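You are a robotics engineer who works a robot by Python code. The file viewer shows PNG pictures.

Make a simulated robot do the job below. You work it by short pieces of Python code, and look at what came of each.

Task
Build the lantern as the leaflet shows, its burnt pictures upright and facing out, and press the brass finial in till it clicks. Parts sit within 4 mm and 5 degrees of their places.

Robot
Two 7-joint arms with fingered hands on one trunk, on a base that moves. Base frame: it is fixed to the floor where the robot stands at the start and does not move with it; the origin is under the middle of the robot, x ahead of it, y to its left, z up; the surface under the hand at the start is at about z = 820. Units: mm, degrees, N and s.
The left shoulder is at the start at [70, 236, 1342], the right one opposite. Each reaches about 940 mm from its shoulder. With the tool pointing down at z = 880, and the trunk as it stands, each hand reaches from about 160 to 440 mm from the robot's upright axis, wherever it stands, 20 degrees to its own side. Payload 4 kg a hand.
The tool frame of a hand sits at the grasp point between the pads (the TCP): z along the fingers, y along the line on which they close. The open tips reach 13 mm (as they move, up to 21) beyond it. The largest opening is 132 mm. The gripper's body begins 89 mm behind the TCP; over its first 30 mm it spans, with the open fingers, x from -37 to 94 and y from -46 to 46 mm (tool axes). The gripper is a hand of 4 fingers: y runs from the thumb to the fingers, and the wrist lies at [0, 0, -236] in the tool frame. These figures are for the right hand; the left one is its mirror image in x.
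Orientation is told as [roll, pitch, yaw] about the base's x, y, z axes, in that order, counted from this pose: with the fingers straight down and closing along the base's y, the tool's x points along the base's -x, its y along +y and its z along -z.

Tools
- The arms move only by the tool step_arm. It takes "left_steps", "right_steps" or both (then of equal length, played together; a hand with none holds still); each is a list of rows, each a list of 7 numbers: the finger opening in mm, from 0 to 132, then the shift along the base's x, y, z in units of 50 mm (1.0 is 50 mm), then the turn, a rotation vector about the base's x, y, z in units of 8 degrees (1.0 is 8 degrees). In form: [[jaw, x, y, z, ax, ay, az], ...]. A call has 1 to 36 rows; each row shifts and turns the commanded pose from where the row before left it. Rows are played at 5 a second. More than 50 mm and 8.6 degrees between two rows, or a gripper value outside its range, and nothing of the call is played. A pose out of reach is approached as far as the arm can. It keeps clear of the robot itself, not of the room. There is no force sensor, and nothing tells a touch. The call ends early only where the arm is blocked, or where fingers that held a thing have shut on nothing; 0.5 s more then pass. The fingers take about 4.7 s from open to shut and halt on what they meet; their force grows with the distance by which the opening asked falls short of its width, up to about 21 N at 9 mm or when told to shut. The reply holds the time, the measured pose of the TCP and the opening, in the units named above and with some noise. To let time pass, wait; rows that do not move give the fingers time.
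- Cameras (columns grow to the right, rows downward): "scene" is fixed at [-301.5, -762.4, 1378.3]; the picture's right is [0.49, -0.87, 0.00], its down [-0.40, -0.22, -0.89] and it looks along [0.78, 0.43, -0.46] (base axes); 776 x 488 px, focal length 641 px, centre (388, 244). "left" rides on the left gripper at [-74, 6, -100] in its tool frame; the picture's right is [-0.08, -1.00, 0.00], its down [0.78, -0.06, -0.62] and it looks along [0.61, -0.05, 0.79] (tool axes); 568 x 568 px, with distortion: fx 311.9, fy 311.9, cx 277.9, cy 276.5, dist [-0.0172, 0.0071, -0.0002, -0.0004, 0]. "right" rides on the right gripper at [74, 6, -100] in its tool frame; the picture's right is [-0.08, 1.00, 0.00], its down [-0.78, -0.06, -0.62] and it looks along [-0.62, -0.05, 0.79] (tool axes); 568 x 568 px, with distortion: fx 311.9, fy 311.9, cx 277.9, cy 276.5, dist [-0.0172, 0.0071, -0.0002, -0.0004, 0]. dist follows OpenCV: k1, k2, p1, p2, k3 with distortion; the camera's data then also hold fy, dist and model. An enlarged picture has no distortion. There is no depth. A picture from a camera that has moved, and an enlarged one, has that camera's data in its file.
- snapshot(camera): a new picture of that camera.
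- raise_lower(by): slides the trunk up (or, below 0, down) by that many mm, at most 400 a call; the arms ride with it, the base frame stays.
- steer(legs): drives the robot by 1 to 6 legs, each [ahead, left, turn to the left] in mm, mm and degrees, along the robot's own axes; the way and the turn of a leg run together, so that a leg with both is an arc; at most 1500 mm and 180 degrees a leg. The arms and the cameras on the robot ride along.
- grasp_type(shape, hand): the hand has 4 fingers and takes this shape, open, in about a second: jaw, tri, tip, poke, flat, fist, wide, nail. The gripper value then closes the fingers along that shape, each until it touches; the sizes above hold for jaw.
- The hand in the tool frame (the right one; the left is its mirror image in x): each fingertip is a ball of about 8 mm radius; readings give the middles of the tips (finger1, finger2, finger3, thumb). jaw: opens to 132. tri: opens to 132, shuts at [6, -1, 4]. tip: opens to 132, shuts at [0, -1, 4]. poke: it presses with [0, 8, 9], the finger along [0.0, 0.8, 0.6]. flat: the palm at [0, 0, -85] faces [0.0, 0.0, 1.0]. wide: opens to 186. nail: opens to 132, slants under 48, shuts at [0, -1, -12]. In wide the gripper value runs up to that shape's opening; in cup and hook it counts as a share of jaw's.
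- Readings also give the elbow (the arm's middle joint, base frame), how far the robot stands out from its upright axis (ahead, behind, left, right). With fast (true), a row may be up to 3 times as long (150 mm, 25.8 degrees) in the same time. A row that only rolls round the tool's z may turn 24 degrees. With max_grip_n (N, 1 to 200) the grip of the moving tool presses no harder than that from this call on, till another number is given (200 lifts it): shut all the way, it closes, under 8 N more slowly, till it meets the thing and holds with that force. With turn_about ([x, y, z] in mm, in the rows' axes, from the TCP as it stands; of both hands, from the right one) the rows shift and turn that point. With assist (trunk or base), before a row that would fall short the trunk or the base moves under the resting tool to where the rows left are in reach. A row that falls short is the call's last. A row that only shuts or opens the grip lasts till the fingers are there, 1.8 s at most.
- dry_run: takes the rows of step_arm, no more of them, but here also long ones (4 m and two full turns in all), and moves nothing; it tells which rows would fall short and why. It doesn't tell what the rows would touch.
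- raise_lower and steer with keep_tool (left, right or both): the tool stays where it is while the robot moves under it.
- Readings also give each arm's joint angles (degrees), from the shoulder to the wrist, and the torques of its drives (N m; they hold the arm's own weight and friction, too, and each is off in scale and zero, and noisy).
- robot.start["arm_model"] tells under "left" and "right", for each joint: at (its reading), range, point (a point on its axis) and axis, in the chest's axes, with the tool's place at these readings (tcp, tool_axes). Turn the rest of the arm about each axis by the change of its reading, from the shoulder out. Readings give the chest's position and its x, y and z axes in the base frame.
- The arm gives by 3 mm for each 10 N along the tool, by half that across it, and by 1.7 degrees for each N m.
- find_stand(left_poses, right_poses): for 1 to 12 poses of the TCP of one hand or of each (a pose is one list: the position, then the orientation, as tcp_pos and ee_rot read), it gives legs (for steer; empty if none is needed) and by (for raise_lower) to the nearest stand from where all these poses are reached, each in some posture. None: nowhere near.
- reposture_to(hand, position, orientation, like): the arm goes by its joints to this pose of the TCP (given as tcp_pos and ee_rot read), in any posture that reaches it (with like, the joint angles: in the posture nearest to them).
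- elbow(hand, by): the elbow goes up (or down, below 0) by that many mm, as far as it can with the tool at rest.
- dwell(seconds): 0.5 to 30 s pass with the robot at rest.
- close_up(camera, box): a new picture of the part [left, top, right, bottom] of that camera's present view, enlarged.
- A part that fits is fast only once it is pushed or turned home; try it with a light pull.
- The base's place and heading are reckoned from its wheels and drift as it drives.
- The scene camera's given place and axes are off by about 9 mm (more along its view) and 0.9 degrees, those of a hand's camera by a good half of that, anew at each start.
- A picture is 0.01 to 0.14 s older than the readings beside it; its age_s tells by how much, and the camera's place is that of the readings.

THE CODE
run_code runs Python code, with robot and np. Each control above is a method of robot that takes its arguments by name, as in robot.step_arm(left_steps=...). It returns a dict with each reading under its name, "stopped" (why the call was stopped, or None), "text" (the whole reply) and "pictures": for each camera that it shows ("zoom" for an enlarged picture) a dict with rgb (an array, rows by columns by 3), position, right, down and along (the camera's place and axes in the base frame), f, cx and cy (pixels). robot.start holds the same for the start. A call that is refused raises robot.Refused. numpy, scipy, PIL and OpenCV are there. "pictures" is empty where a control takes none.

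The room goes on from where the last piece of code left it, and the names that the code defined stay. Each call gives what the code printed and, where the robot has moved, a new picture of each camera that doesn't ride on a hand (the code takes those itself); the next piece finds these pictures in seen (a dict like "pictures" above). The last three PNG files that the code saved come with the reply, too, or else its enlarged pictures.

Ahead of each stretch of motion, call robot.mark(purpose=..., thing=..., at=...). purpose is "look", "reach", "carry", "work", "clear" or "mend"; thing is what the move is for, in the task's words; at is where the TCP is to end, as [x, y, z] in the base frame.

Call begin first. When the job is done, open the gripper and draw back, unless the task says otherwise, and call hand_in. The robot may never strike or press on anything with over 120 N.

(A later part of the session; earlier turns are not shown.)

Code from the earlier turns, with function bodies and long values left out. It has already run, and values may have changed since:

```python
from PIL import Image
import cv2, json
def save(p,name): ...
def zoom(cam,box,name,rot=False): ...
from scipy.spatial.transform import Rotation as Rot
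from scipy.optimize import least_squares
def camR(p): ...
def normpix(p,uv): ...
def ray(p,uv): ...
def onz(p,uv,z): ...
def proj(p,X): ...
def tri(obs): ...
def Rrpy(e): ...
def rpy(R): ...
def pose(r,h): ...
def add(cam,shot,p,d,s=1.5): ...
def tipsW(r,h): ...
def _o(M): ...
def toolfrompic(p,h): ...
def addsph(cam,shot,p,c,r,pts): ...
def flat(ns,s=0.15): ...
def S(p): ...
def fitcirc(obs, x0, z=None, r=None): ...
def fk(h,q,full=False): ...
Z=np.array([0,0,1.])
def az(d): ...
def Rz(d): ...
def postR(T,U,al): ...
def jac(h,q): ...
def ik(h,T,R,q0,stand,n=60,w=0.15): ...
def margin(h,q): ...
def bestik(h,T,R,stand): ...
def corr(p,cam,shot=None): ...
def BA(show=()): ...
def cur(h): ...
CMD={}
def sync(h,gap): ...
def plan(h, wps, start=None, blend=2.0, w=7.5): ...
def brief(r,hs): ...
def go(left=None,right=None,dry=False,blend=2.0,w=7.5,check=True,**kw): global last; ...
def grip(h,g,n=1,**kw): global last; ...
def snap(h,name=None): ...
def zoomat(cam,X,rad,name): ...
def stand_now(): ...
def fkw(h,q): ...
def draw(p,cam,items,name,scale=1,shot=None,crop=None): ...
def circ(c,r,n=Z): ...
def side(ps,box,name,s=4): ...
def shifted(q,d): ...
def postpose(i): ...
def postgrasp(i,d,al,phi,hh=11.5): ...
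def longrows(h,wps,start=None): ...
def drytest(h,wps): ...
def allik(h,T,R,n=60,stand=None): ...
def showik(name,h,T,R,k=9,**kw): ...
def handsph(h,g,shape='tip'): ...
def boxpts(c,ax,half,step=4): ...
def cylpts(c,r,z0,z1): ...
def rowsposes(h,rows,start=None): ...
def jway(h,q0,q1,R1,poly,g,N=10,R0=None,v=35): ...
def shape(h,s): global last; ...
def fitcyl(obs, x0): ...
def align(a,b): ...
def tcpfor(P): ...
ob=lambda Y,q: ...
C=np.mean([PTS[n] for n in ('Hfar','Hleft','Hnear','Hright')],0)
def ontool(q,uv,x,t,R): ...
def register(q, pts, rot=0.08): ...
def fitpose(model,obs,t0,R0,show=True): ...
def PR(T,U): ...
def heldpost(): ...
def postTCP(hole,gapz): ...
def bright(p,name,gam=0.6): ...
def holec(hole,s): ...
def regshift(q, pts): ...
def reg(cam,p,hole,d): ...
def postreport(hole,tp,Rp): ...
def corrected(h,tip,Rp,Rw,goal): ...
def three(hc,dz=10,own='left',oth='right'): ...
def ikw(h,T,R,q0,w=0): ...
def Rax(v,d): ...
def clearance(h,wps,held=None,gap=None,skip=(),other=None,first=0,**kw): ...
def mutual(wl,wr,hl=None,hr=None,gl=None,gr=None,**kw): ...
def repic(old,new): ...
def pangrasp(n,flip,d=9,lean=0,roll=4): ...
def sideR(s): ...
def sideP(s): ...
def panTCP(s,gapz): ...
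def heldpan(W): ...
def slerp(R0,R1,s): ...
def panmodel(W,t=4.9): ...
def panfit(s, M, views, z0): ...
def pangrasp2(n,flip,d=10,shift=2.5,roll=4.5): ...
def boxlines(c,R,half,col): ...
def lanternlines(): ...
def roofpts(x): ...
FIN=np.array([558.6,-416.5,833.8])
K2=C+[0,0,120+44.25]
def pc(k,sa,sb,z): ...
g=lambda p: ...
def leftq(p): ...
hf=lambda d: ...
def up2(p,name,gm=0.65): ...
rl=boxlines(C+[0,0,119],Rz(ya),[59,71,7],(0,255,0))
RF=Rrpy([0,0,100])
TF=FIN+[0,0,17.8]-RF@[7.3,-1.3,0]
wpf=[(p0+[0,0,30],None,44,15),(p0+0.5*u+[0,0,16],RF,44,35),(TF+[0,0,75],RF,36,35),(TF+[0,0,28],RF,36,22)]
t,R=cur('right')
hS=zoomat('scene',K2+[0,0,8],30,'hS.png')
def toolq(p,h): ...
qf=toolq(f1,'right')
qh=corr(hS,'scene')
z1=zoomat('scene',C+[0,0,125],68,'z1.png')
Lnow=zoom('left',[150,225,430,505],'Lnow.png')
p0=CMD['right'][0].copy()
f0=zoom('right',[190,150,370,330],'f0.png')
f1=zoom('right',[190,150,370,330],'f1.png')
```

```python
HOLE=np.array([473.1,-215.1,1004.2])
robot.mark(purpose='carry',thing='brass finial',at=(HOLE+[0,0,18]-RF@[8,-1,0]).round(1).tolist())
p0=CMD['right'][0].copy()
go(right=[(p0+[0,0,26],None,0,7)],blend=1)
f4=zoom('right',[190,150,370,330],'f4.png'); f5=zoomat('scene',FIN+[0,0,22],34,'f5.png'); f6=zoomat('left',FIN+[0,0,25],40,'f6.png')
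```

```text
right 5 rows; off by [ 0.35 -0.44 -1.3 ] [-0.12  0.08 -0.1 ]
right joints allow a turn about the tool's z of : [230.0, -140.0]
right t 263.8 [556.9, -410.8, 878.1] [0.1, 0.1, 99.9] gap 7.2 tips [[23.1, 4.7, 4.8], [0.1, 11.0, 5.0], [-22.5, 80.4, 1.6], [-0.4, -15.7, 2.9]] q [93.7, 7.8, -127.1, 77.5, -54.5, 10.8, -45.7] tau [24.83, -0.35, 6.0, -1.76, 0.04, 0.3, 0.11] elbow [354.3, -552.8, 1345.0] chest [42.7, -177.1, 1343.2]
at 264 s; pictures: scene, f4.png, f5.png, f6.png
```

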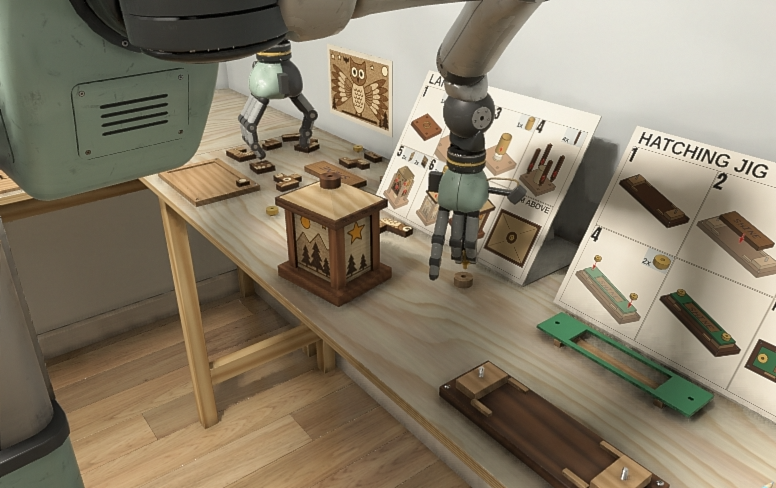

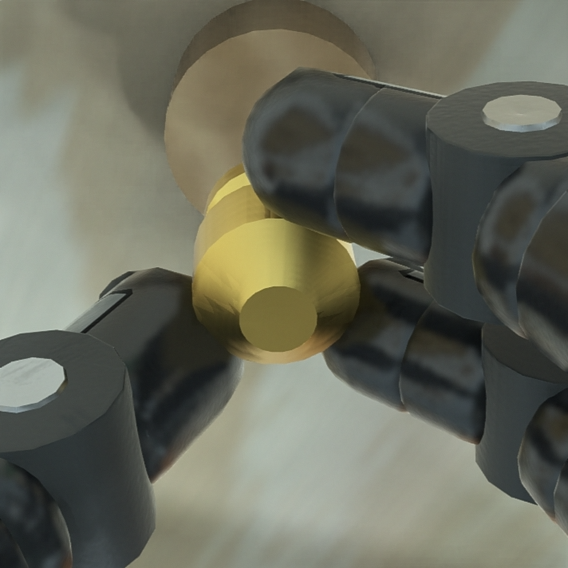

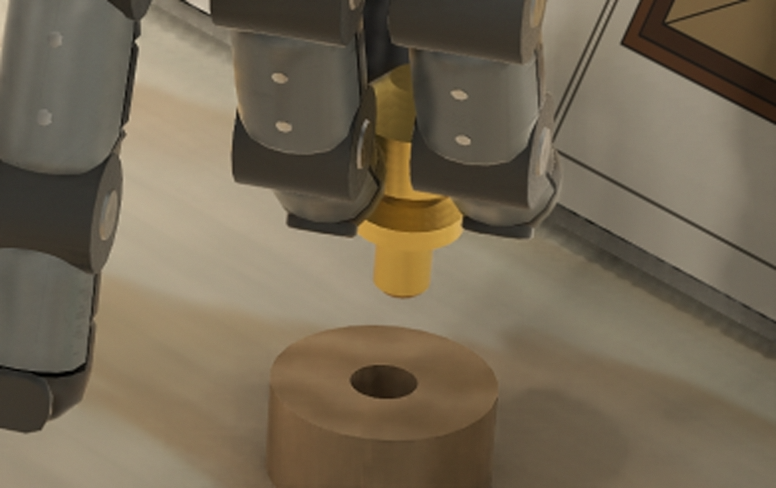

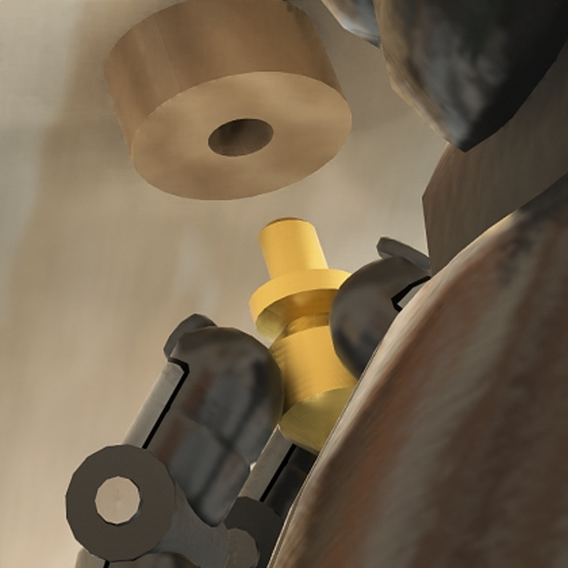

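```python
q0=toolq(f0,'right')
c0,_=fitcirc([(q0,[(137,212),(398.5,213),(267,97),(170,288),(365,290)])],[8,-2,18,16],r=16); print(c0)
def prof(q,us,c,r0,z0,rfix=None):
    s=least_squares(lambda x:[np.linalg.norm(onz(q,u,x[0])[:2]-c[:2])-(rfix or x[1]) for u in us]+[1e-3*(x[1]-r0)],[z0,r0]); return (c[2]-s.x[0]).round(2),s.x[1].round(2),np.abs(s.fun).max().round(2)
print(prof(q0,[(226.5,331),(304,331),(265,299),(265,363)],c0,4,-6),prof(q0,[(183,302),(350,303),(266,231.5),(266,373)],c0,9,0),prof(q0,[(267,191)],c0,9,10,9),prof(q0,[(267,175.5)],c0,8,15,8),prof(q0,[(267,164)],c0,8,18,8))
def crop(p,box,name,s=4,gm=1.0):
    im=p['rgb'][box[1]:box[3],box[0]:box[2]]; im=cv2.resize(im,None,fx=s,fy=s,interpolation=cv2.INTER_CUBIC); Image.fromarray((255*(im/255.)**gm).astype(np.uint8)).save(name)
    return lambda us:[((u[0]+.5)/s-.5+box[0],(u[1]+.5)/s-.5+box[1]) for u in us]
c4=crop(f4,[170,140,390,380],'c4.png'); c5=crop(f5,[290,120,520,420],'c5.png'); c6=crop(f6,[170,100,400,420],'c6.png',s=3)
```

```text
[ 7.06 -1.25 19.69 16.  ]
(np.float64(23.77), np.float64(4.06), np.float64(0.01)) (np.float64(18.85), np.float64(9.08), np.float64(0.1)) (np.float64(9.53), np.float64(9.0), np.float64(0.0)) (np.float64(3.61), np.float64(8.0), np.float64(0.0)) (np.float64(0.56), np.float64(8.0), np.float64(0.0))
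at 264 s; pictures: c4.png, c5.png, c6.png
```

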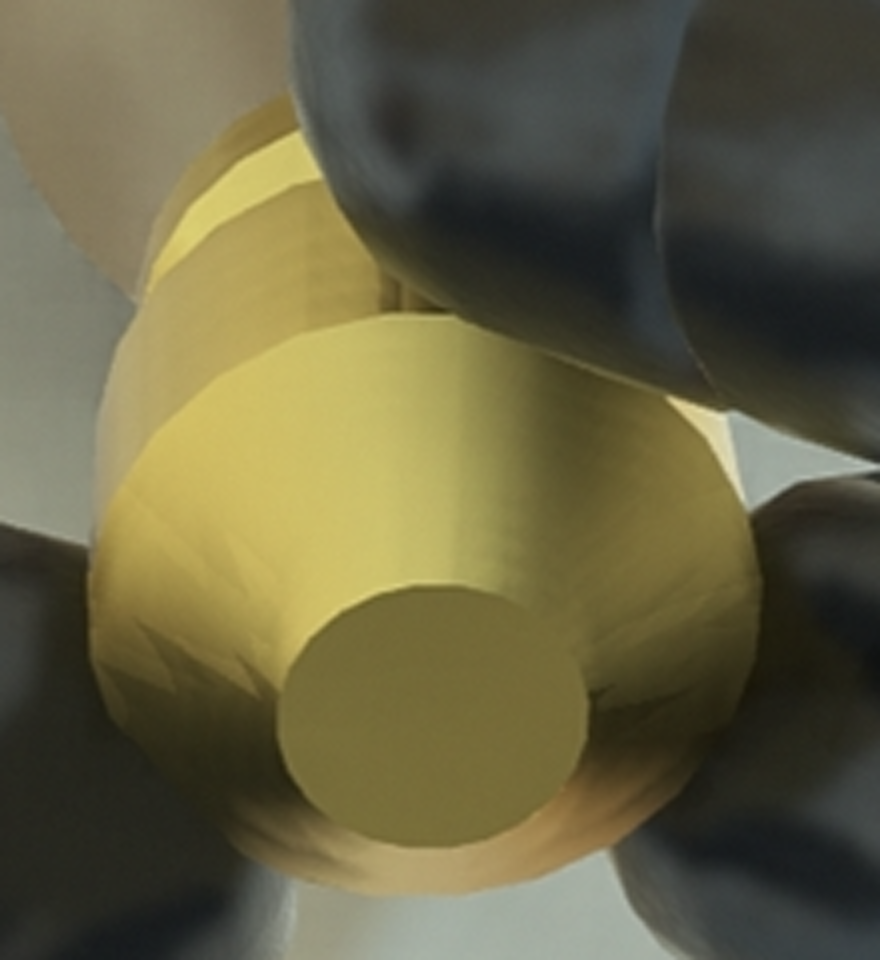

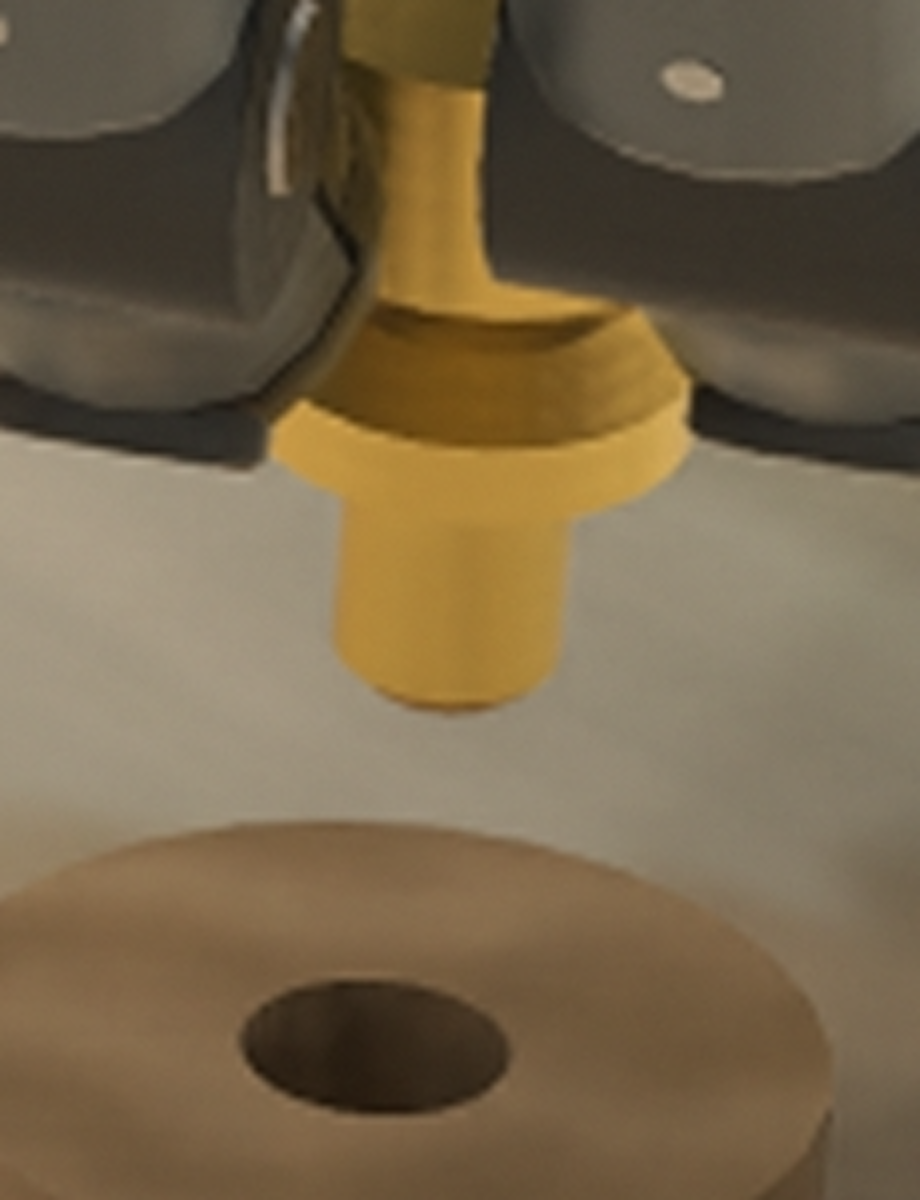

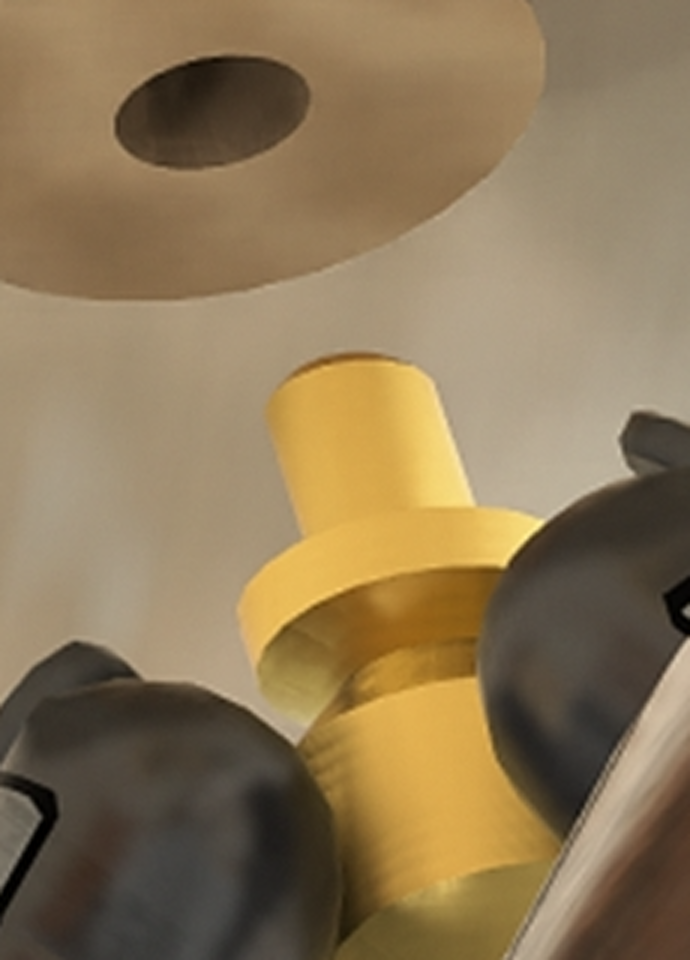

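```python
PROF={'top':(23,4),'bt':(18,9),'bb':(9,9),'ct':(3,8),'cb':(0,8),'pe':(-11,4)}
def finfit(views,c0,ref,sig=(0.1,1.2,1.2),fitlen=False):
    # views: (cam,pic,{circle or 'pin'/'body' silhouette or ('ref',r):[uv]})
    cams=['scene','left','right']; qs=[corr(v[1],v[0]) for v in views]
    def cd(q,u,c,r_,n):
        P=proj(q,circ(c,r_,n)); u=np.array(u,float); A=P[:-1];D=P[1:]-A; s=np.clip(((u-A)*D).sum(1)/(D*D).sum(1),0,1); E=u-(A+s[:,None]*D); i=np.argmin((E*E).sum(1))
        return np.sign(E[i]@(u-P.mean(0)))*np.linalg.norm(E[i])*((c-q['position'])@q['along'])/q['f']
    def un(x):
        n=np.r_[x[3:5]/57.3,1]; return c0+x[:3],n/np.linalg.norm(n),x[5:14].reshape(3,3),x[14],x[15:18]
    def f(x):
        c,n,cs,dl,dr=un(x); res=[]
        for v,q in zip(views,qs):
            i=cams.index(v[0]); q=shifted(q,cs[i])
            for k,us in v[2].items():
                for u in us:
                    if isinstance(k,tuple): res.append(cd(q,u,ref+[0,0,k[2] if len(k)>2 else 0],k[1],Z))
                    elif k in PROF: res.append(cd(q,u,c+n*(PROF[k][0]+(dl if k=='pe' else 0)),PROF[k][1],n)-(dr[i] if k in('pe',) else 0))
                    else:
                        o,d=ray(q,u); m=np.cross(d,n); res.append(abs((c-o)@m)/np.linalg.norm(m)-{'pin':4,'body':9,'collar':8}[k]-dr[i])
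        return np.r_[np.array(res)/0.07,(cs/np.array(sig)[:,None]).ravel(),dl/(2 if fitlen else 0.05),dr/0.1]
    s=least_squares(f,np.zeros(18),loss='soft_l1',f_scale=2,diff_step=None,x_scale=1.0); c,n,cs,dl,dr=un(s.x)
    print('res',np.round(s.fun[:-13]*0.07,2).tolist()); cov=np.linalg.pinv(s.jac.T@s.jac)
    print('cams',cs.round(2).tolist(),'dl',round(dl,2),dr.round(2),'| collar-ref',(c-ref).round(2),'pin end-ref',(c-12*n-ref).round(2),'lean',s.x[3:5].round(2),'sd',np.sqrt(np.diag(cov))[:5].round(2))
    return c,n
ownf={'top':c4([(277,715),(589,712),(433,584),(433,847)]),'bt':c4([(88,600),(762,590),(425,312),(425,896),(215,378),(700,430),(150,440)]),'bb':c4([(300,181),(215,228),(160,280)]),'ct':c4([(290,132),(220,178),(175,232)]),'cb':c4([(280,95),(215,140),(165,203)]),'body':c4([(97,450),(738,470)])}
views=[('right',f4,ownf),
('scene',f5,{'pin':c5([(341,520),(334,630),(573,535),(564,640)]),'pe':c5([(450,702),(385,688),(520,688)]),'cb':c5([(320,487),(600,510),(660,482)]),'ct':c5([(330,418),(490,447),(640,420)]),'collar':c5([(692,405)]),'bb':c5([(500,322),(400,308)]),'bt':c5([(450,85)]),('ref',4.6):c5([(241,1043),(511,1052),(376,980),(378,1114)]),('ref',16):c5([(340,821)])+[(269.5,378),(498,386),(384,440)]}),
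('left',f6,{'pin':c6([(269,425),(300,530),(438,395),(472,497)]),'pe':c6([(345,361),(295,378),(400,362)]),'cb':c6([(275,555),(500,508),(245,590)]),'ct':c6([(400,570),(300,612),(480,567)]),'collar':c6([(246,645)]),'bb':c6([(400,690),(460,677)]),'bt':c6([(450,875),(520,862),(380,910)]),('ref',4.6):c6([(114,128),(311,97),(205,58),(220,167)]),('ref',16):c6([(545,60),(140,300),(400,240)])})]
cF,nF=finfit(views,FIN+[0,0,26],FIN,sig=(0.5,1.5,1.2),fitlen=True)
print(cur('right')[1].T@nF*57.3)
```

```text
res [0.02, 0.01, -0.02, -0.01, 0.0, 0.03, -0.0, 0.01, 0.03, 0.01, 0.02, 0.06, -0.0, 0.0, 0.01, -0.02, -0.05, -0.02, -0.03, 0.01, 0.01, -0.03, 0.03, -0.03, 0.11, 0.11, 0.01, -0.0, -0.12, 0.01, 0.04, 0.07, 0.08, -0.13, -0.07, -0.17, 0.12, 0.08, -0.16, 0.13, 0.13, 0.06, 0.0, -0.04, 0.02, 0.01, 0.04, -0.07, 0.04, -0.02, -0.03, 0.04, 0.01, 0.03, 0.07, 0.01, -0.03, 0.08, -0.03, -0.15, -0.01, -0.01, -0.01, 0.09, -0.04, -0.06, 0.12, 0.18, 0.06, 0.1, -0.05, -0.11, 0.11]
cams [[-0.04, 0.59, 0.04], [-1.53, -0.12, -1.16], [0.57, 1.17, -0.24]] dl 1.04 [-0.05 -0.03 -0.03] | collar-ref [ 0.81 -1.56 26.12] pin end-ref [ 1.31 -1.15 14.13] lean [-2.39 -1.96] sd [0.06 0.06 0.05 0.13 0.14]
[  1.58   2.74 -57.21]
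at 264 s; pictures: none, as the robot has not moved
```

```python
PROF['pe']=(-10,4)
dR=Rot.from_rotvec(np.cross(nF,Z)/np.linalg.norm(np.cross(nF,Z))*np.arccos(nF[2])).as_matrix()
Tg,Rg=corrected('right',cF,dR.T,np.eye(3),HOLE+[0,0,14]); print(Tg,rpy(Rg))
p0=CMD['right'][0].copy(); u=(Tg-p0)*[1,1,0]; dz=Tg[2]-p0[2]
wp=[(p0+0.35*u+[0,0,dz-15],Rg,0,32),(p0+0.7*u+[0,0,dz+14],Rg,0,32),(Tg+[0,0,13],Rg,0,26),(Tg,Rg,0,7)]
t,R=cur('right'); held=np.array([np.r_[R.T@(cF-8*nF-t),4]])
cl=clearance('right',wp,held=held,gap=8,skip=('finial',)); assert cl['roof']>2 and cl['postR']>25
go(right=wp)
g1=zoom('right',[190,150,370,330],'g1.png'); g2=zoomat('scene',HOLE+[0,0,12],30,'g2.png'); g3=zoomat('left',HOLE+[0,0,14],28,'g3.png')
```

```text
[ 471.   -206.78 1037.53] [  2.69   1.51 100.04]
right 15 rows; clearance {'roof': (6.5, 15, [7, -2, 26]), 'postR': (53.2, 8, [7, -2, 26]), 'table': (35.4, 1, [7, -2, 26])}
right 15 rows; off by [-0.3   1.58 -1.43] [ 0.27  0.26 -0.34]
right joints allow a turn about the tool's z of : [190.0, -170.0]
right t 267.3 [470.7, -205.2, 1036.1] [2.9, 1.2, 99.7] gap 7.2 tips [[23.1, 4.7, 4.8], [0.1, 11.0, 5.0], [-23.2, 80.5, 3.3], [-0.4, -15.7, 2.9]] q [107.8, -8.2, -107.4, 93.0, -71.2, 18.7, -16.8] tau [20.03, 2.77, 6.74, -1.92, 0.07, 0.38, 0.06] elbow [368.8, -447.4, 1437.2] chest [42.5, -176.4, 1341.6]
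at 267 s; pictures: scene, g1.png, g2.png, g3.png
```

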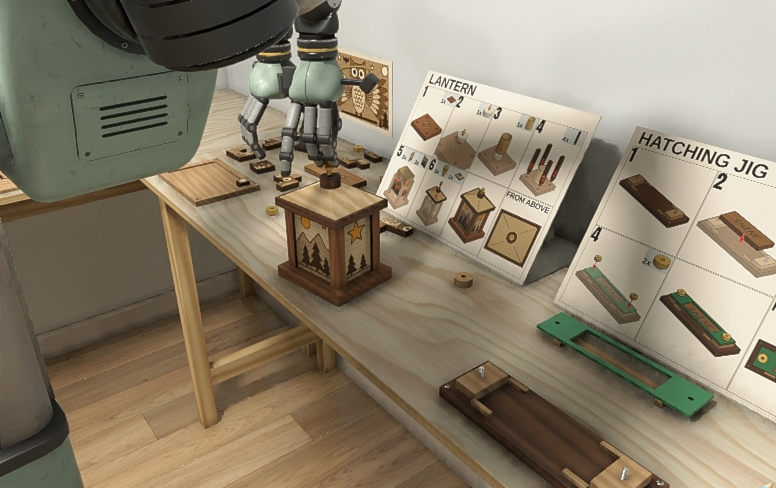

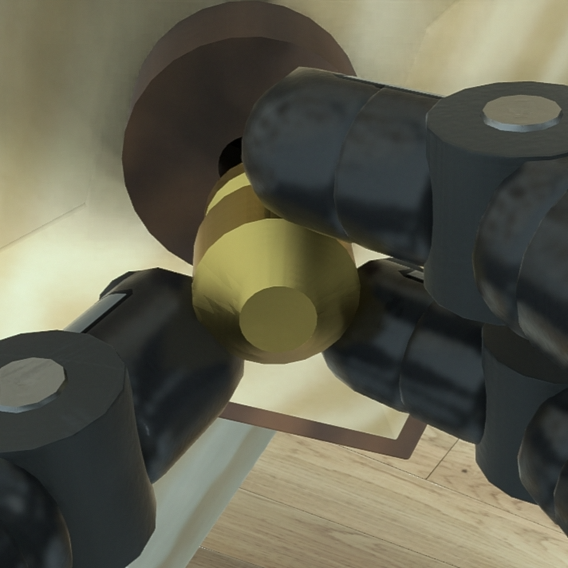

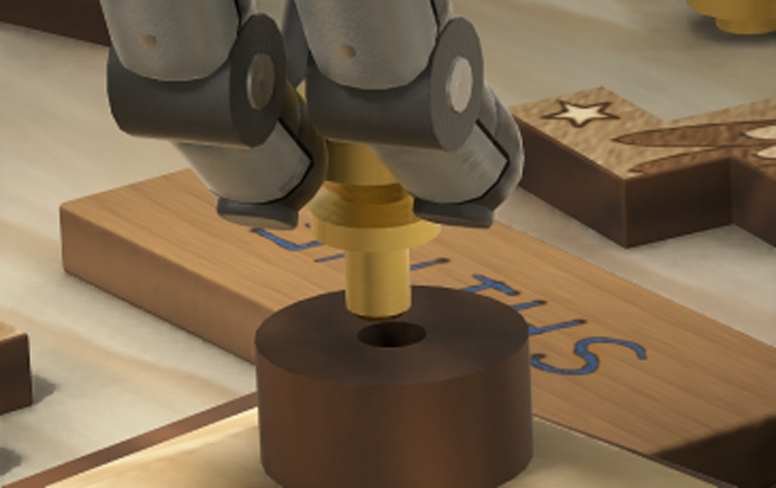

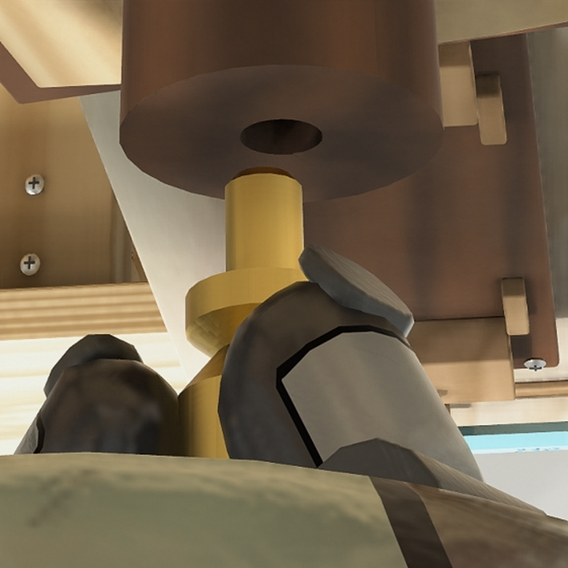

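```python
c4=crop(g1,[110,10,390,380],'c4.png',s=3,gm=0.6); c5=crop(g2,[240,160,545,400],'c5.png',s=4,gm=0.65); c6=crop(g3,[105,50,455,370],'c6.png',s=3,gm=0.65)
```

```text
at 267 s; pictures: c4.png, c5.png, c6.png
```

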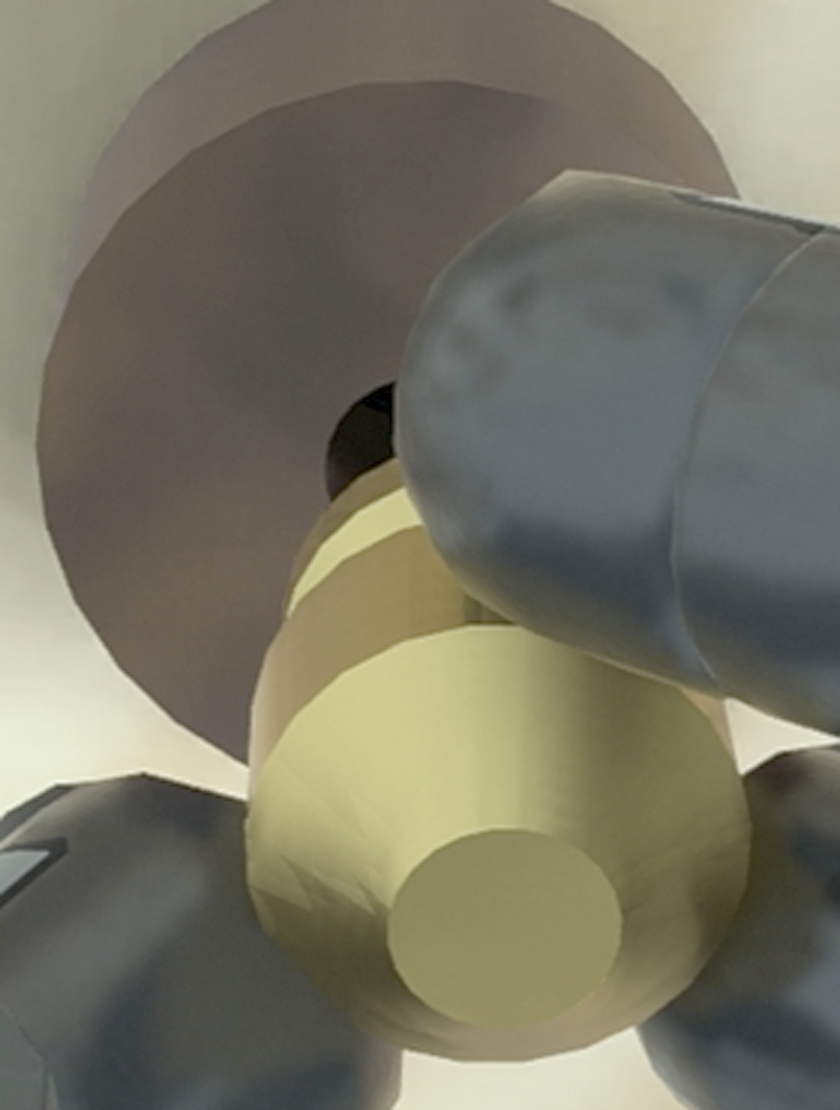

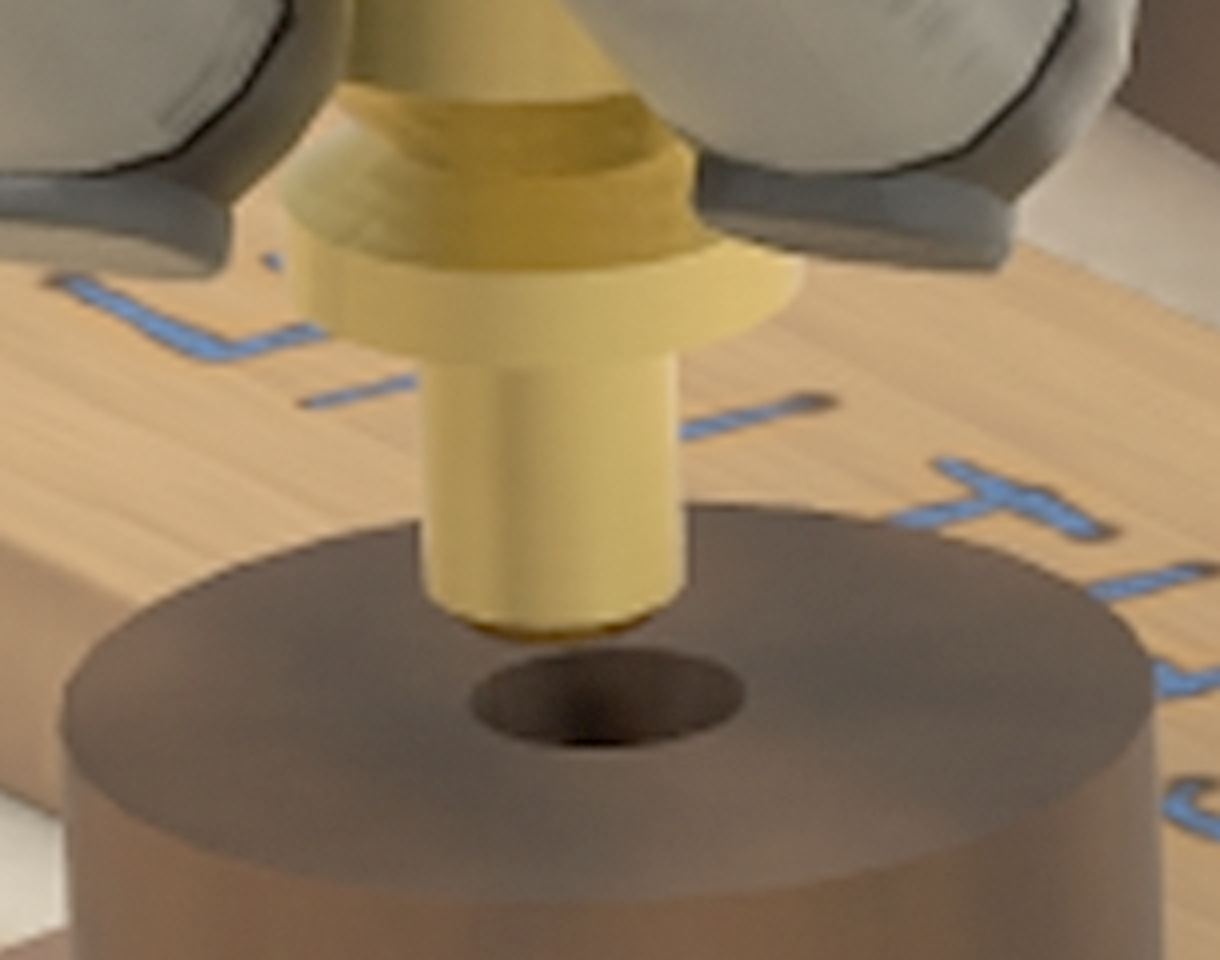

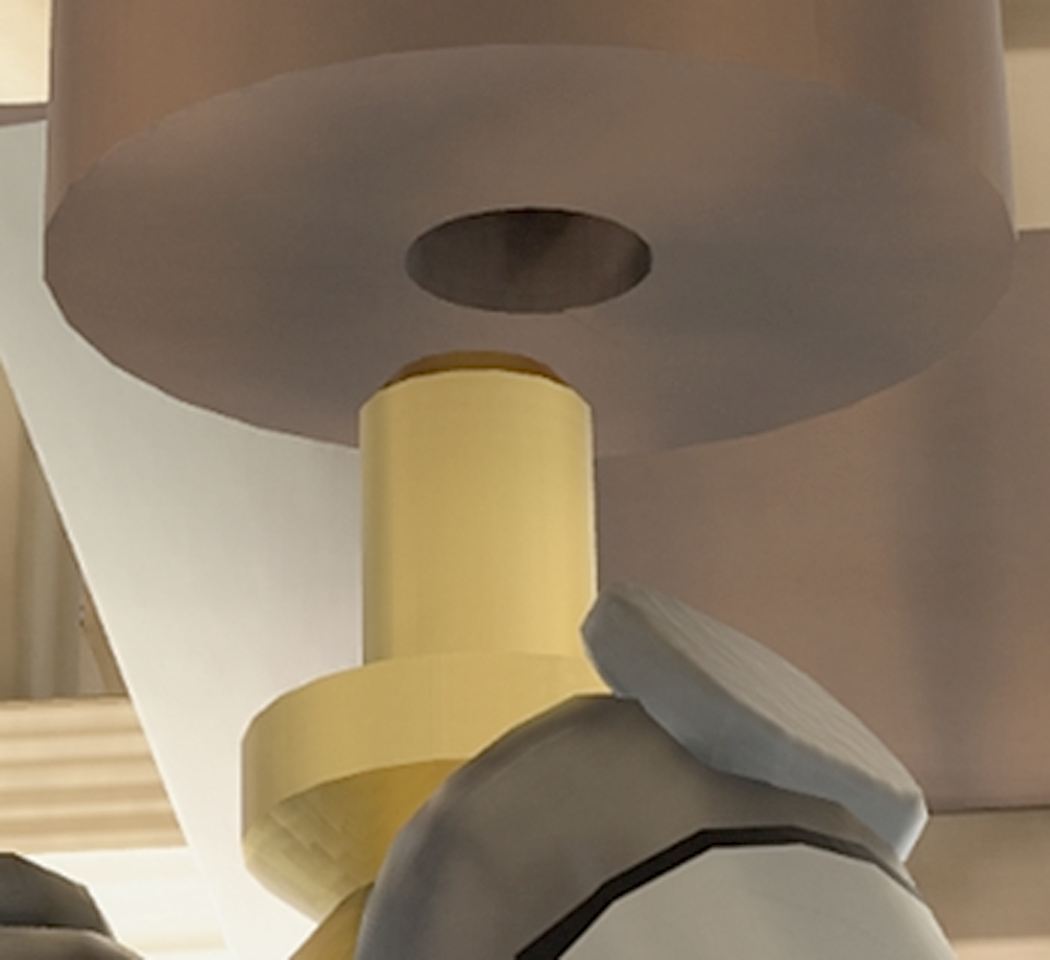

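```python
o_r=dict(ownf); o_r[('ref',17)]=c4([(36,445),(430,80),(240,125),(110,235),(75,610),(200,737)]); o_r[('ref',4.25)]=c4([(325,465),(350,408),(390,383)])
views=[('right',g1,o_r),
('scene',g2,{'pin':c5([(419,400),(423,560),(679,390),(686,560)]),'pe':c5([(555,632),(470,618),(640,613)]),'cb':c5([(340,332),(545,367),(740,333)]),'ct':c5([(340,243),(530,272),(700,250)]),'collar':c5([(284,240)]),'bb':c5([(510,102),(400,95)]),('ref',4.25):c5([(469,703),(746,690),(608,645),(605,747)]),('ref',17):c5([(61,725),(1156,690),(740,504),(600,903),(250,562)])}),
('left',g3,{'pin':c6([(360,420),(364,650),(594,420),(597,580)]),'pe':c6([(477,369),(410,378),(550,379)]),'cb':c6([(300,686),(480,652),(560,656)]),'ct':c6([(430,759),(320,786),(275,812)]),'collar':c6([(242,760),(244,845)]),('ref',4.25):c6([(405,262),(652,258),(530,207),(530,314)]),('ref',17):c6([(44,262),(1015,250),(530,43),(200,408),(800,420),(630,455),(250,86)])})]
cF,nF=finfit(views,HOLE+[0,0,14],HOLE,sig=(0.5,1.5,1.2))
finfit(views,HOLE+[0,0,14],HOLE,sig=(0.5,1.5,1.2),fitlen=True)
finfit(views[1:],HOLE+[0,0,14],HOLE,sig=(0.5,1.5,1.2))
```

```text
res [0.02, 0.01, -0.07, 0.01, -0.01, 0.03, -0.04, 0.0, -0.0, -0.01, -0.01, 0.06, -0.01, -0.0, 0.03, -0.0, -0.04, 0.01, -0.0, 0.02, 0.01, -0.02, -0.03, 0.05, -0.07, -0.14, 0.14, -0.14, 0.04, 0.06, 0.07, -0.01, 0.07, -0.05, -0.02, 0.15, 0.03, -0.04, -0.1, 0.02, 0.06, -0.05, -0.05, -0.04, -0.08, 0.08, 0.12, 0.05, 0.03, 0.12, -0.09, -0.11, -0.04, -0.05, -0.03, -0.05, -0.01, -0.05, 0.06, -0.04, -0.01, 0.01, -0.01, 0.06, 0.02, -0.01, 0.02, -0.08, -0.17, 0.06, -0.0, 0.1, 0.03, 0.06, 0.05, -0.03, -0.04, 0.04, -0.01, -0.08, 0.02, -0.03]
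cams [[-0.19, -0.19, -0.0], [-0.34, -0.35, -0.46], [1.22, -0.56, -0.16]] dl -0.04 [ 0.02  0.01 -0.03] | collar-ref [-2.09  0.15 14.69] pin end-ref [-2.15  0.24  2.69] lean [ 0.27 -0.44] sd [0.05 0.05 0.03 0.15 0.16]
res [0.02, 0.01, -0.07, 0.01, -0.01, 0.03, -0.04, 0.0, -0.0, -0.01, -0.01, 0.06, -0.0, -0.0, 0.03, -0.0, -0.04, 0.01, -0.01, 0.02, 0.01, -0.02, -0.03, 0.05, -0.07, -0.15, 0.14, -0.13, 0.04, 0.06, 0.07, 0.0, 0.08, -0.04, -0.02, 0.13, 0.01, -0.05, -0.1, 0.03, 0.07, -0.04, -0.05, -0.03, -0.07, 0.09, 0.13, 0.05, 0.03, 0.12, -0.09, -0.11, -0.04, -0.05, -0.03, -0.05, -0.0, -0.04, 0.07, -0.03, -0.02, -0.0, -0.03, 0.07, 0.03, 0.0, 0.03, -0.07, -0.17, 0.07, 0.0, 0.1, 0.04, 0.07, 0.05, -0.03, -0.04, 0.05, -0.01, -0.08, 0.02, -0.03]
cams [[-0.19, -0.19, 0.0], [-0.32, -0.31, -0.44], [1.22, -0.57, -0.14]] dl -0.07 [ 0.01  0.   -0.03] | collar-ref [-2.1   0.14 14.7 ] pin end-ref [-2.15  0.23  2.7 ] lean [ 0.26 -0.42] sd [0.05 0.05 0.03 0.15 0.16]
res [-0.01, 0.04, -0.06, -0.01, 0.15, 0.04, -0.03, -0.08, 0.0, 0.02, -0.02, -0.08, -0.09, -0.06, 0.05, 0.12, 0.05, 0.03, 0.1, -0.06, -0.11, -0.04, -0.07, -0.0, -0.08, -0.03, -0.04, 0.08, -0.04, -0.02, 0.0, -0.03, 0.09, 0.03, -0.01, 0.05, -0.05, -0.14, 0.08, 0.02, 0.1, 0.04, 0.06, 0.06, -0.02, -0.02, 0.04, 0.0, -0.07, 0.03, -0.03]
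cams [[-0.14, -0.16, -0.05], [-0.25, -0.21, -0.38], [0.0, 0.0, -0.0]] dl -0.03 [0.02 0.01 0.  ] | collar-ref [-2.09  0.12 14.67] pin end-ref [-2.15  0.28  2.67] lean [ 0.27 -0.76] sd [0.07 0.07 0.04 0.22 0.22]
at 267 s; pictures: none, as the robot has not moved
```

```python
p0=CMD['right'][0].copy(); dl=np.array([2.13,-0.22,0])
Thome=p0+dl-[0,0,14.7]
go(right=[(p0+dl-[0,0,2],None,0,2),(p0+dl-[0,0,7.7],None,0,3)],blend=1)
g1=zoom('right',[190,150,370,330],'g1.png'); g2=zoomat('scene',HOLE+[0,0,12],30,'g2.png'); g3=zoomat('left',HOLE+[0,0,14],28,'g3.png')
```

```text
right 5 rows; off by [ 0.37  0.5  -1.13] [ 0.05  0.33 -0.24]
right joints allow a turn about the tool's z of : [190.0, -160.0]
right t 268.5 [473.5, -206.5, 1028.7] [3.0, 1.4, 99.8] gap 6.8 tips [[23.1, 4.7, 4.8], [0.1, 11.0, 5.0], [-23.2, 80.5, 3.3], [-0.4, -15.7, 2.9]] q [107.0, -8.6, -108.2, 92.1, -70.8, 18.2, -17.3] tau [20.5, 2.92, 6.77, -2.25, 0.1, 0.13, 0.08] elbow [369.9, -445.4, 1429.9] chest [42.6, -176.3, 1341.6]
at 269 s; pictures: scene, g1.png, g2.png, g3.png
```

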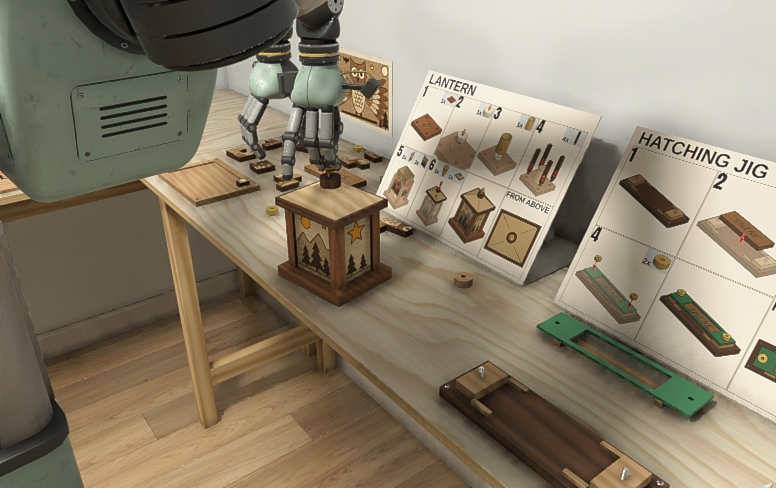

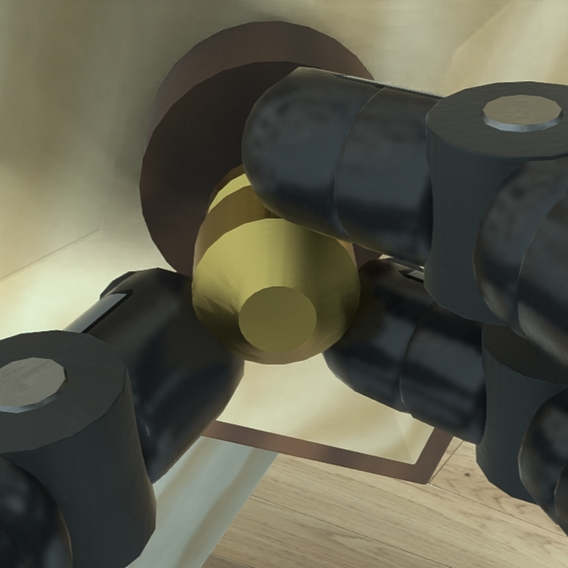

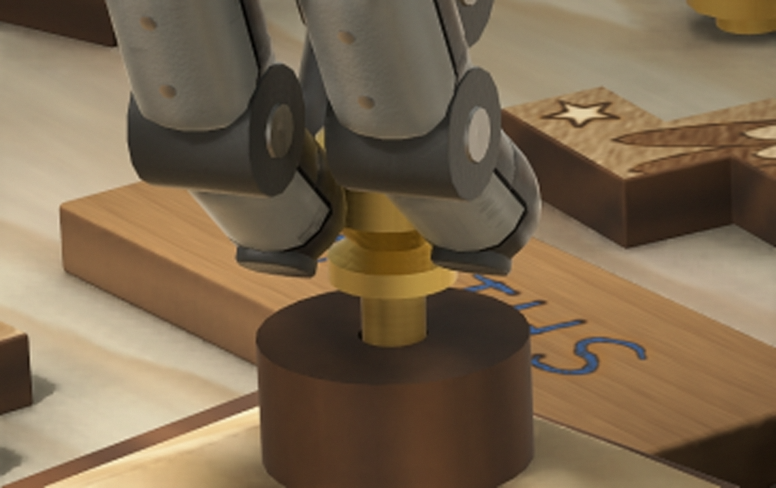

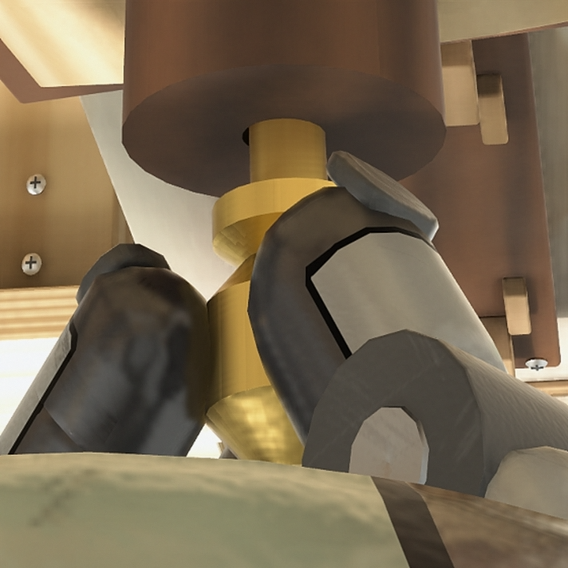

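```python
robot.mark(purpose='work',thing='brass finial',at=(Thome-[0,0,4]).round(1).tolist())
go(right=[(Thome+[-0.2,0.1,-4],None,0,2.5)],blend=1,max_grip_n=18)
g1=zoom('right',[190,150,370,330],'g1.png'); g2=zoomat('scene',HOLE+[0,0,12],30,'g2.png'); g3=zoomat('left',HOLE+[0,0,10],24,'g3.png')
```

```text
right 6 rows; off by [-0.63  1.1   1.27] [ 0.09  0.13 -0.34]
right joints allow a turn about the tool's z of : [190.0, -160.0]
right t 270.2 [472.3, -205.8, 1020.1] [2.8, 1.4, 99.7] gap 6.8 tips [[23.3, 3.0, 3.9], [0.1, 11.0, 5.0], [-22.9, 78.0, 4.3], [0.1, -12.9, 1.8]] q [106.1, -8.9, -108.9, 91.6, -70.3, 17.4, -17.4] tau [18.25, 2.07, 4.69, -1.74, 0.01, 0.04, 0.06] elbow [366.5, -444.5, 1424.3] chest [42.1, -176.6, 1341.6]
at 270 s; pictures: scene, g1.png, g2.png, g3.png
```

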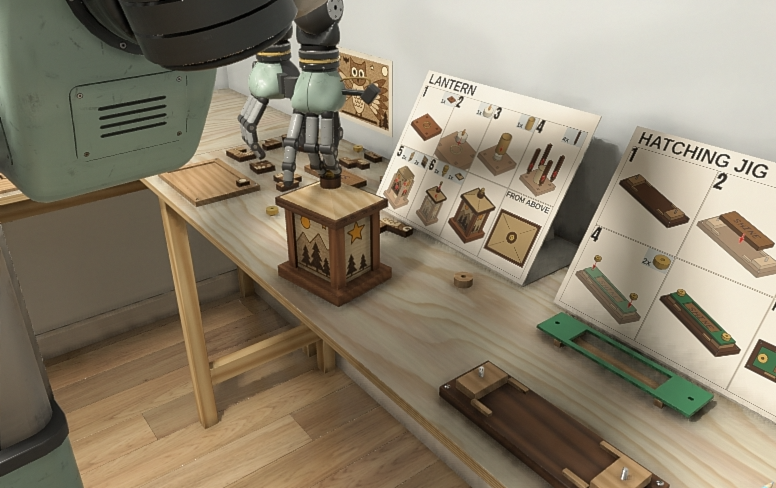

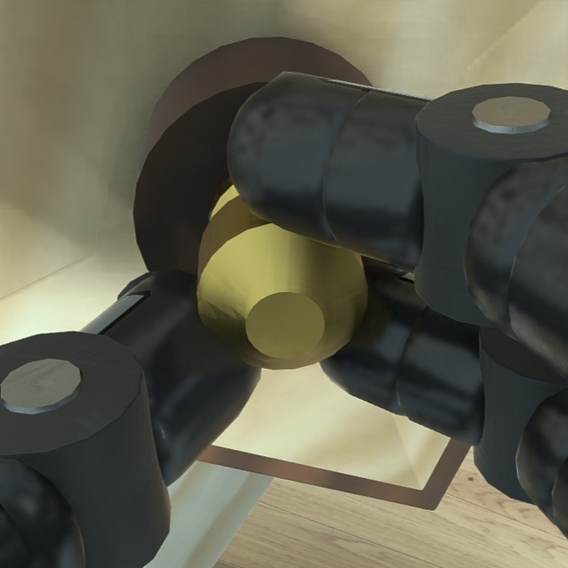

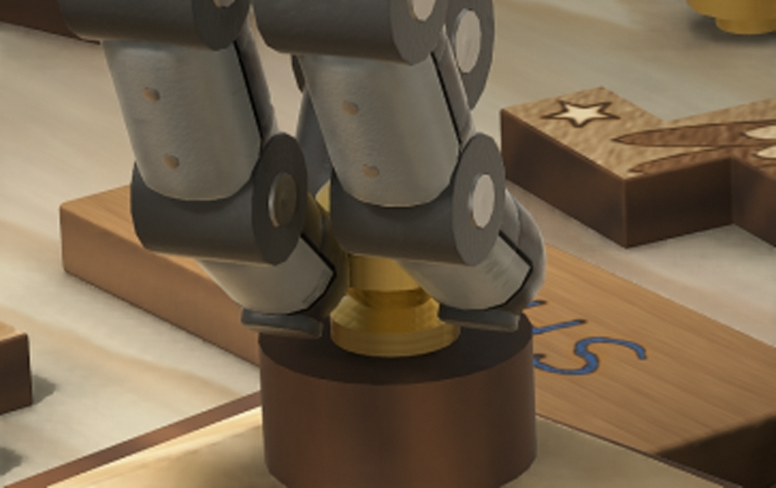

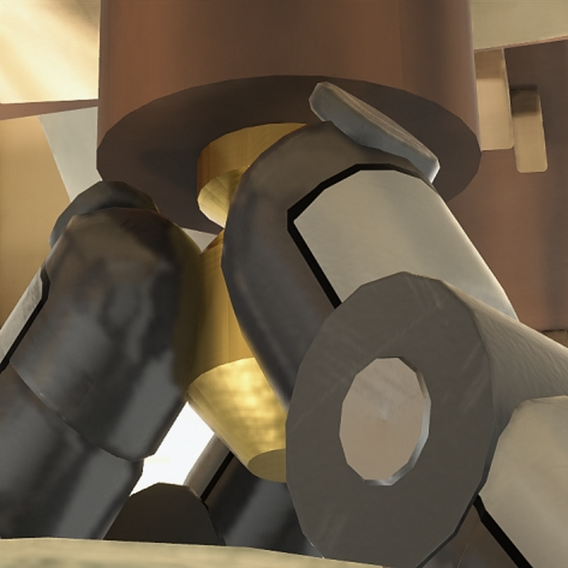

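```python
g2a=g2; g3a=g3
go(right=[(Thome+[-0.2,0.1,-10.5],None,0,2.5)],blend=1)
t,R=cur('right'); print(t-CMD['right'][0])
g1=zoom('right',[190,150,370,330],'g1.png'); g2=zoomat('scene',HOLE+[0,0,12],30,'g2.png'); g3=zoomat('left',HOLE+[0,0,10],24,'g3.png')
```

```text
right 4 rows; off by [-0.43  1.5   6.47] [ 0.01  0.01 -0.34]
right joints allow a turn about the tool's z of : [190.0, -160.0]
right t 271.3 [472.5, -205.4, 1018.8] [2.7, 1.5, 99.7] gap 7.9 tips [[23.0, 3.7, 3.1], [0.1, 10.8, 4.2], [-22.9, 78.0, 4.3], [0.8, -11.5, 2.2]] q [105.9, -9.0, -109.0, 91.4, -70.2, 17.1, -17.4] tau [14.86, 1.15, 1.87, -0.77, 0.06, 0.1, 0.07] elbow [368.8, -444.9, 1423.7] chest [42.6, -176.2, 1342.5]
[-0.82  1.24  6.06]
at 271 s; pictures: scene, g1.png, g2.png, g3.png
```

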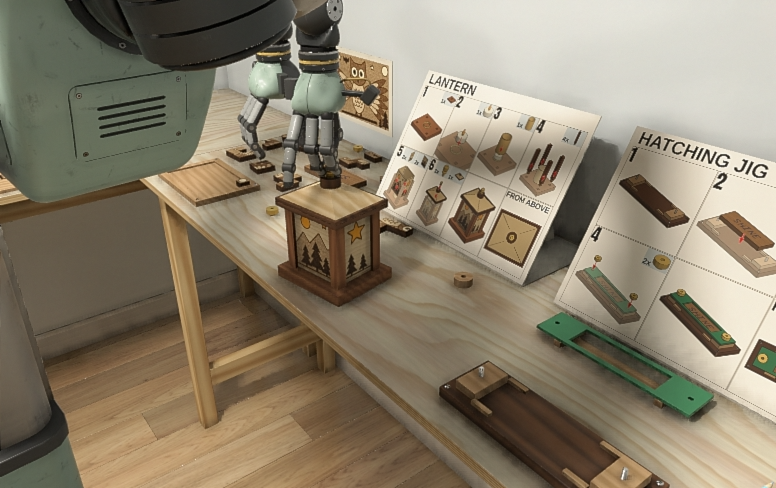

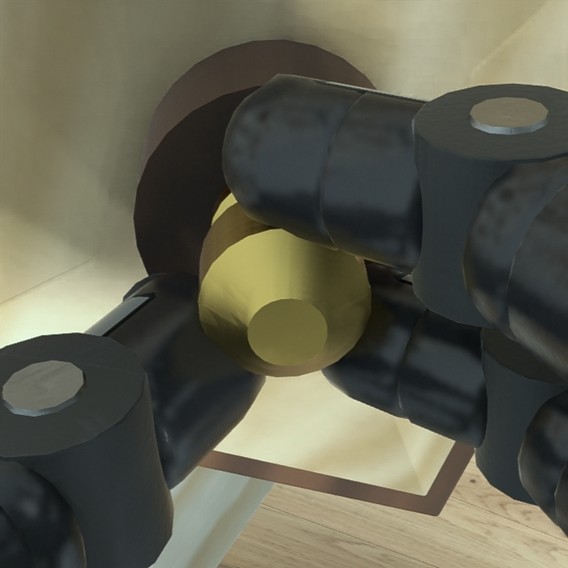

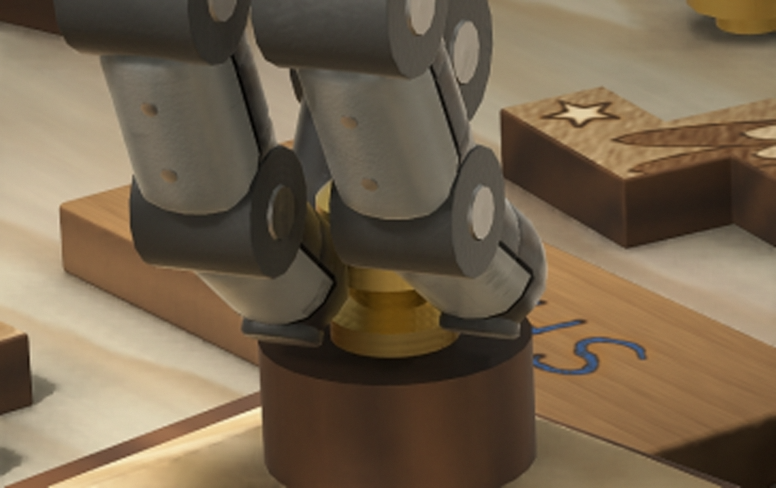

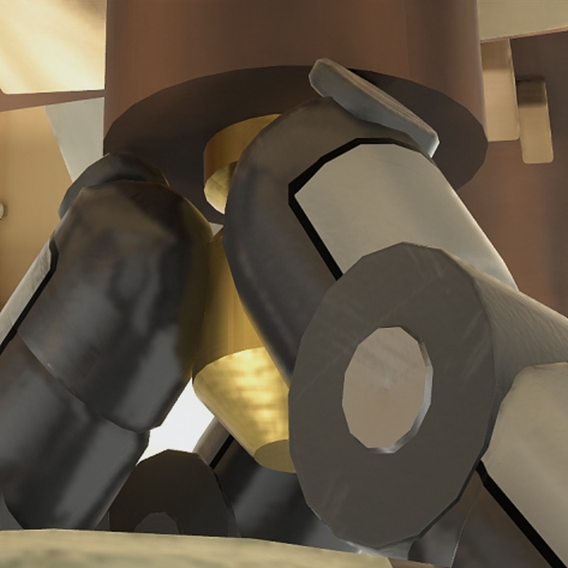

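```python
g2b=g2; wS0=zoomat('scene',C+[0,0,85],125,'w0.png')
robot.mark(purpose='work',thing='brass finial',at=(Thome+[0,0,2]).round(1).tolist())
go(right=[(Thome+[-0.3,0.2,2.0],None,0,4)],blend=1,max_grip_n=10)
t,R=cur('right'); print(t-CMD['right'][0])
g2=zoomat('scene',HOLE+[0,0,12],30,'g2.png'); g3=zoomat('left',HOLE+[0,0,10],24,'g3.png'); wS1=zoomat('scene',C+[0,0,85],125,'w1.png'); draw(wS1,'scene',rl+lanternlines(),'w1.png',scale=2)
```

```text
right 5 rows; off by [ 0.97  0.4  -2.73] [ 0.27  0.26 -0.24]
right joints allow a turn about the tool's z of : [190.0, -160.0]
right t 272.5 [473.8, -206.4, 1022.1] [2.9, 1.2, 99.8] gap 6.5 tips [[23.2, 3.3, 4.0], [-0.5, 11.0, 4.6], [-23.6, 77.9, 4.5], [-0.1, -12.9, 3.1]] q [106.4, -8.6, -108.5, 92.0, -70.6, 17.6, -17.4] tau [21.57, 3.53, 7.68, -1.6, -0.06, 0.34, 0.18] elbow [369.1, -448.3, 1426.5] chest [44.4, -176.3, 1339.9]
[-0.21  0.02 -2.16]
at 273 s; pictures: scene, g2.png, g3.png, w1.png
```

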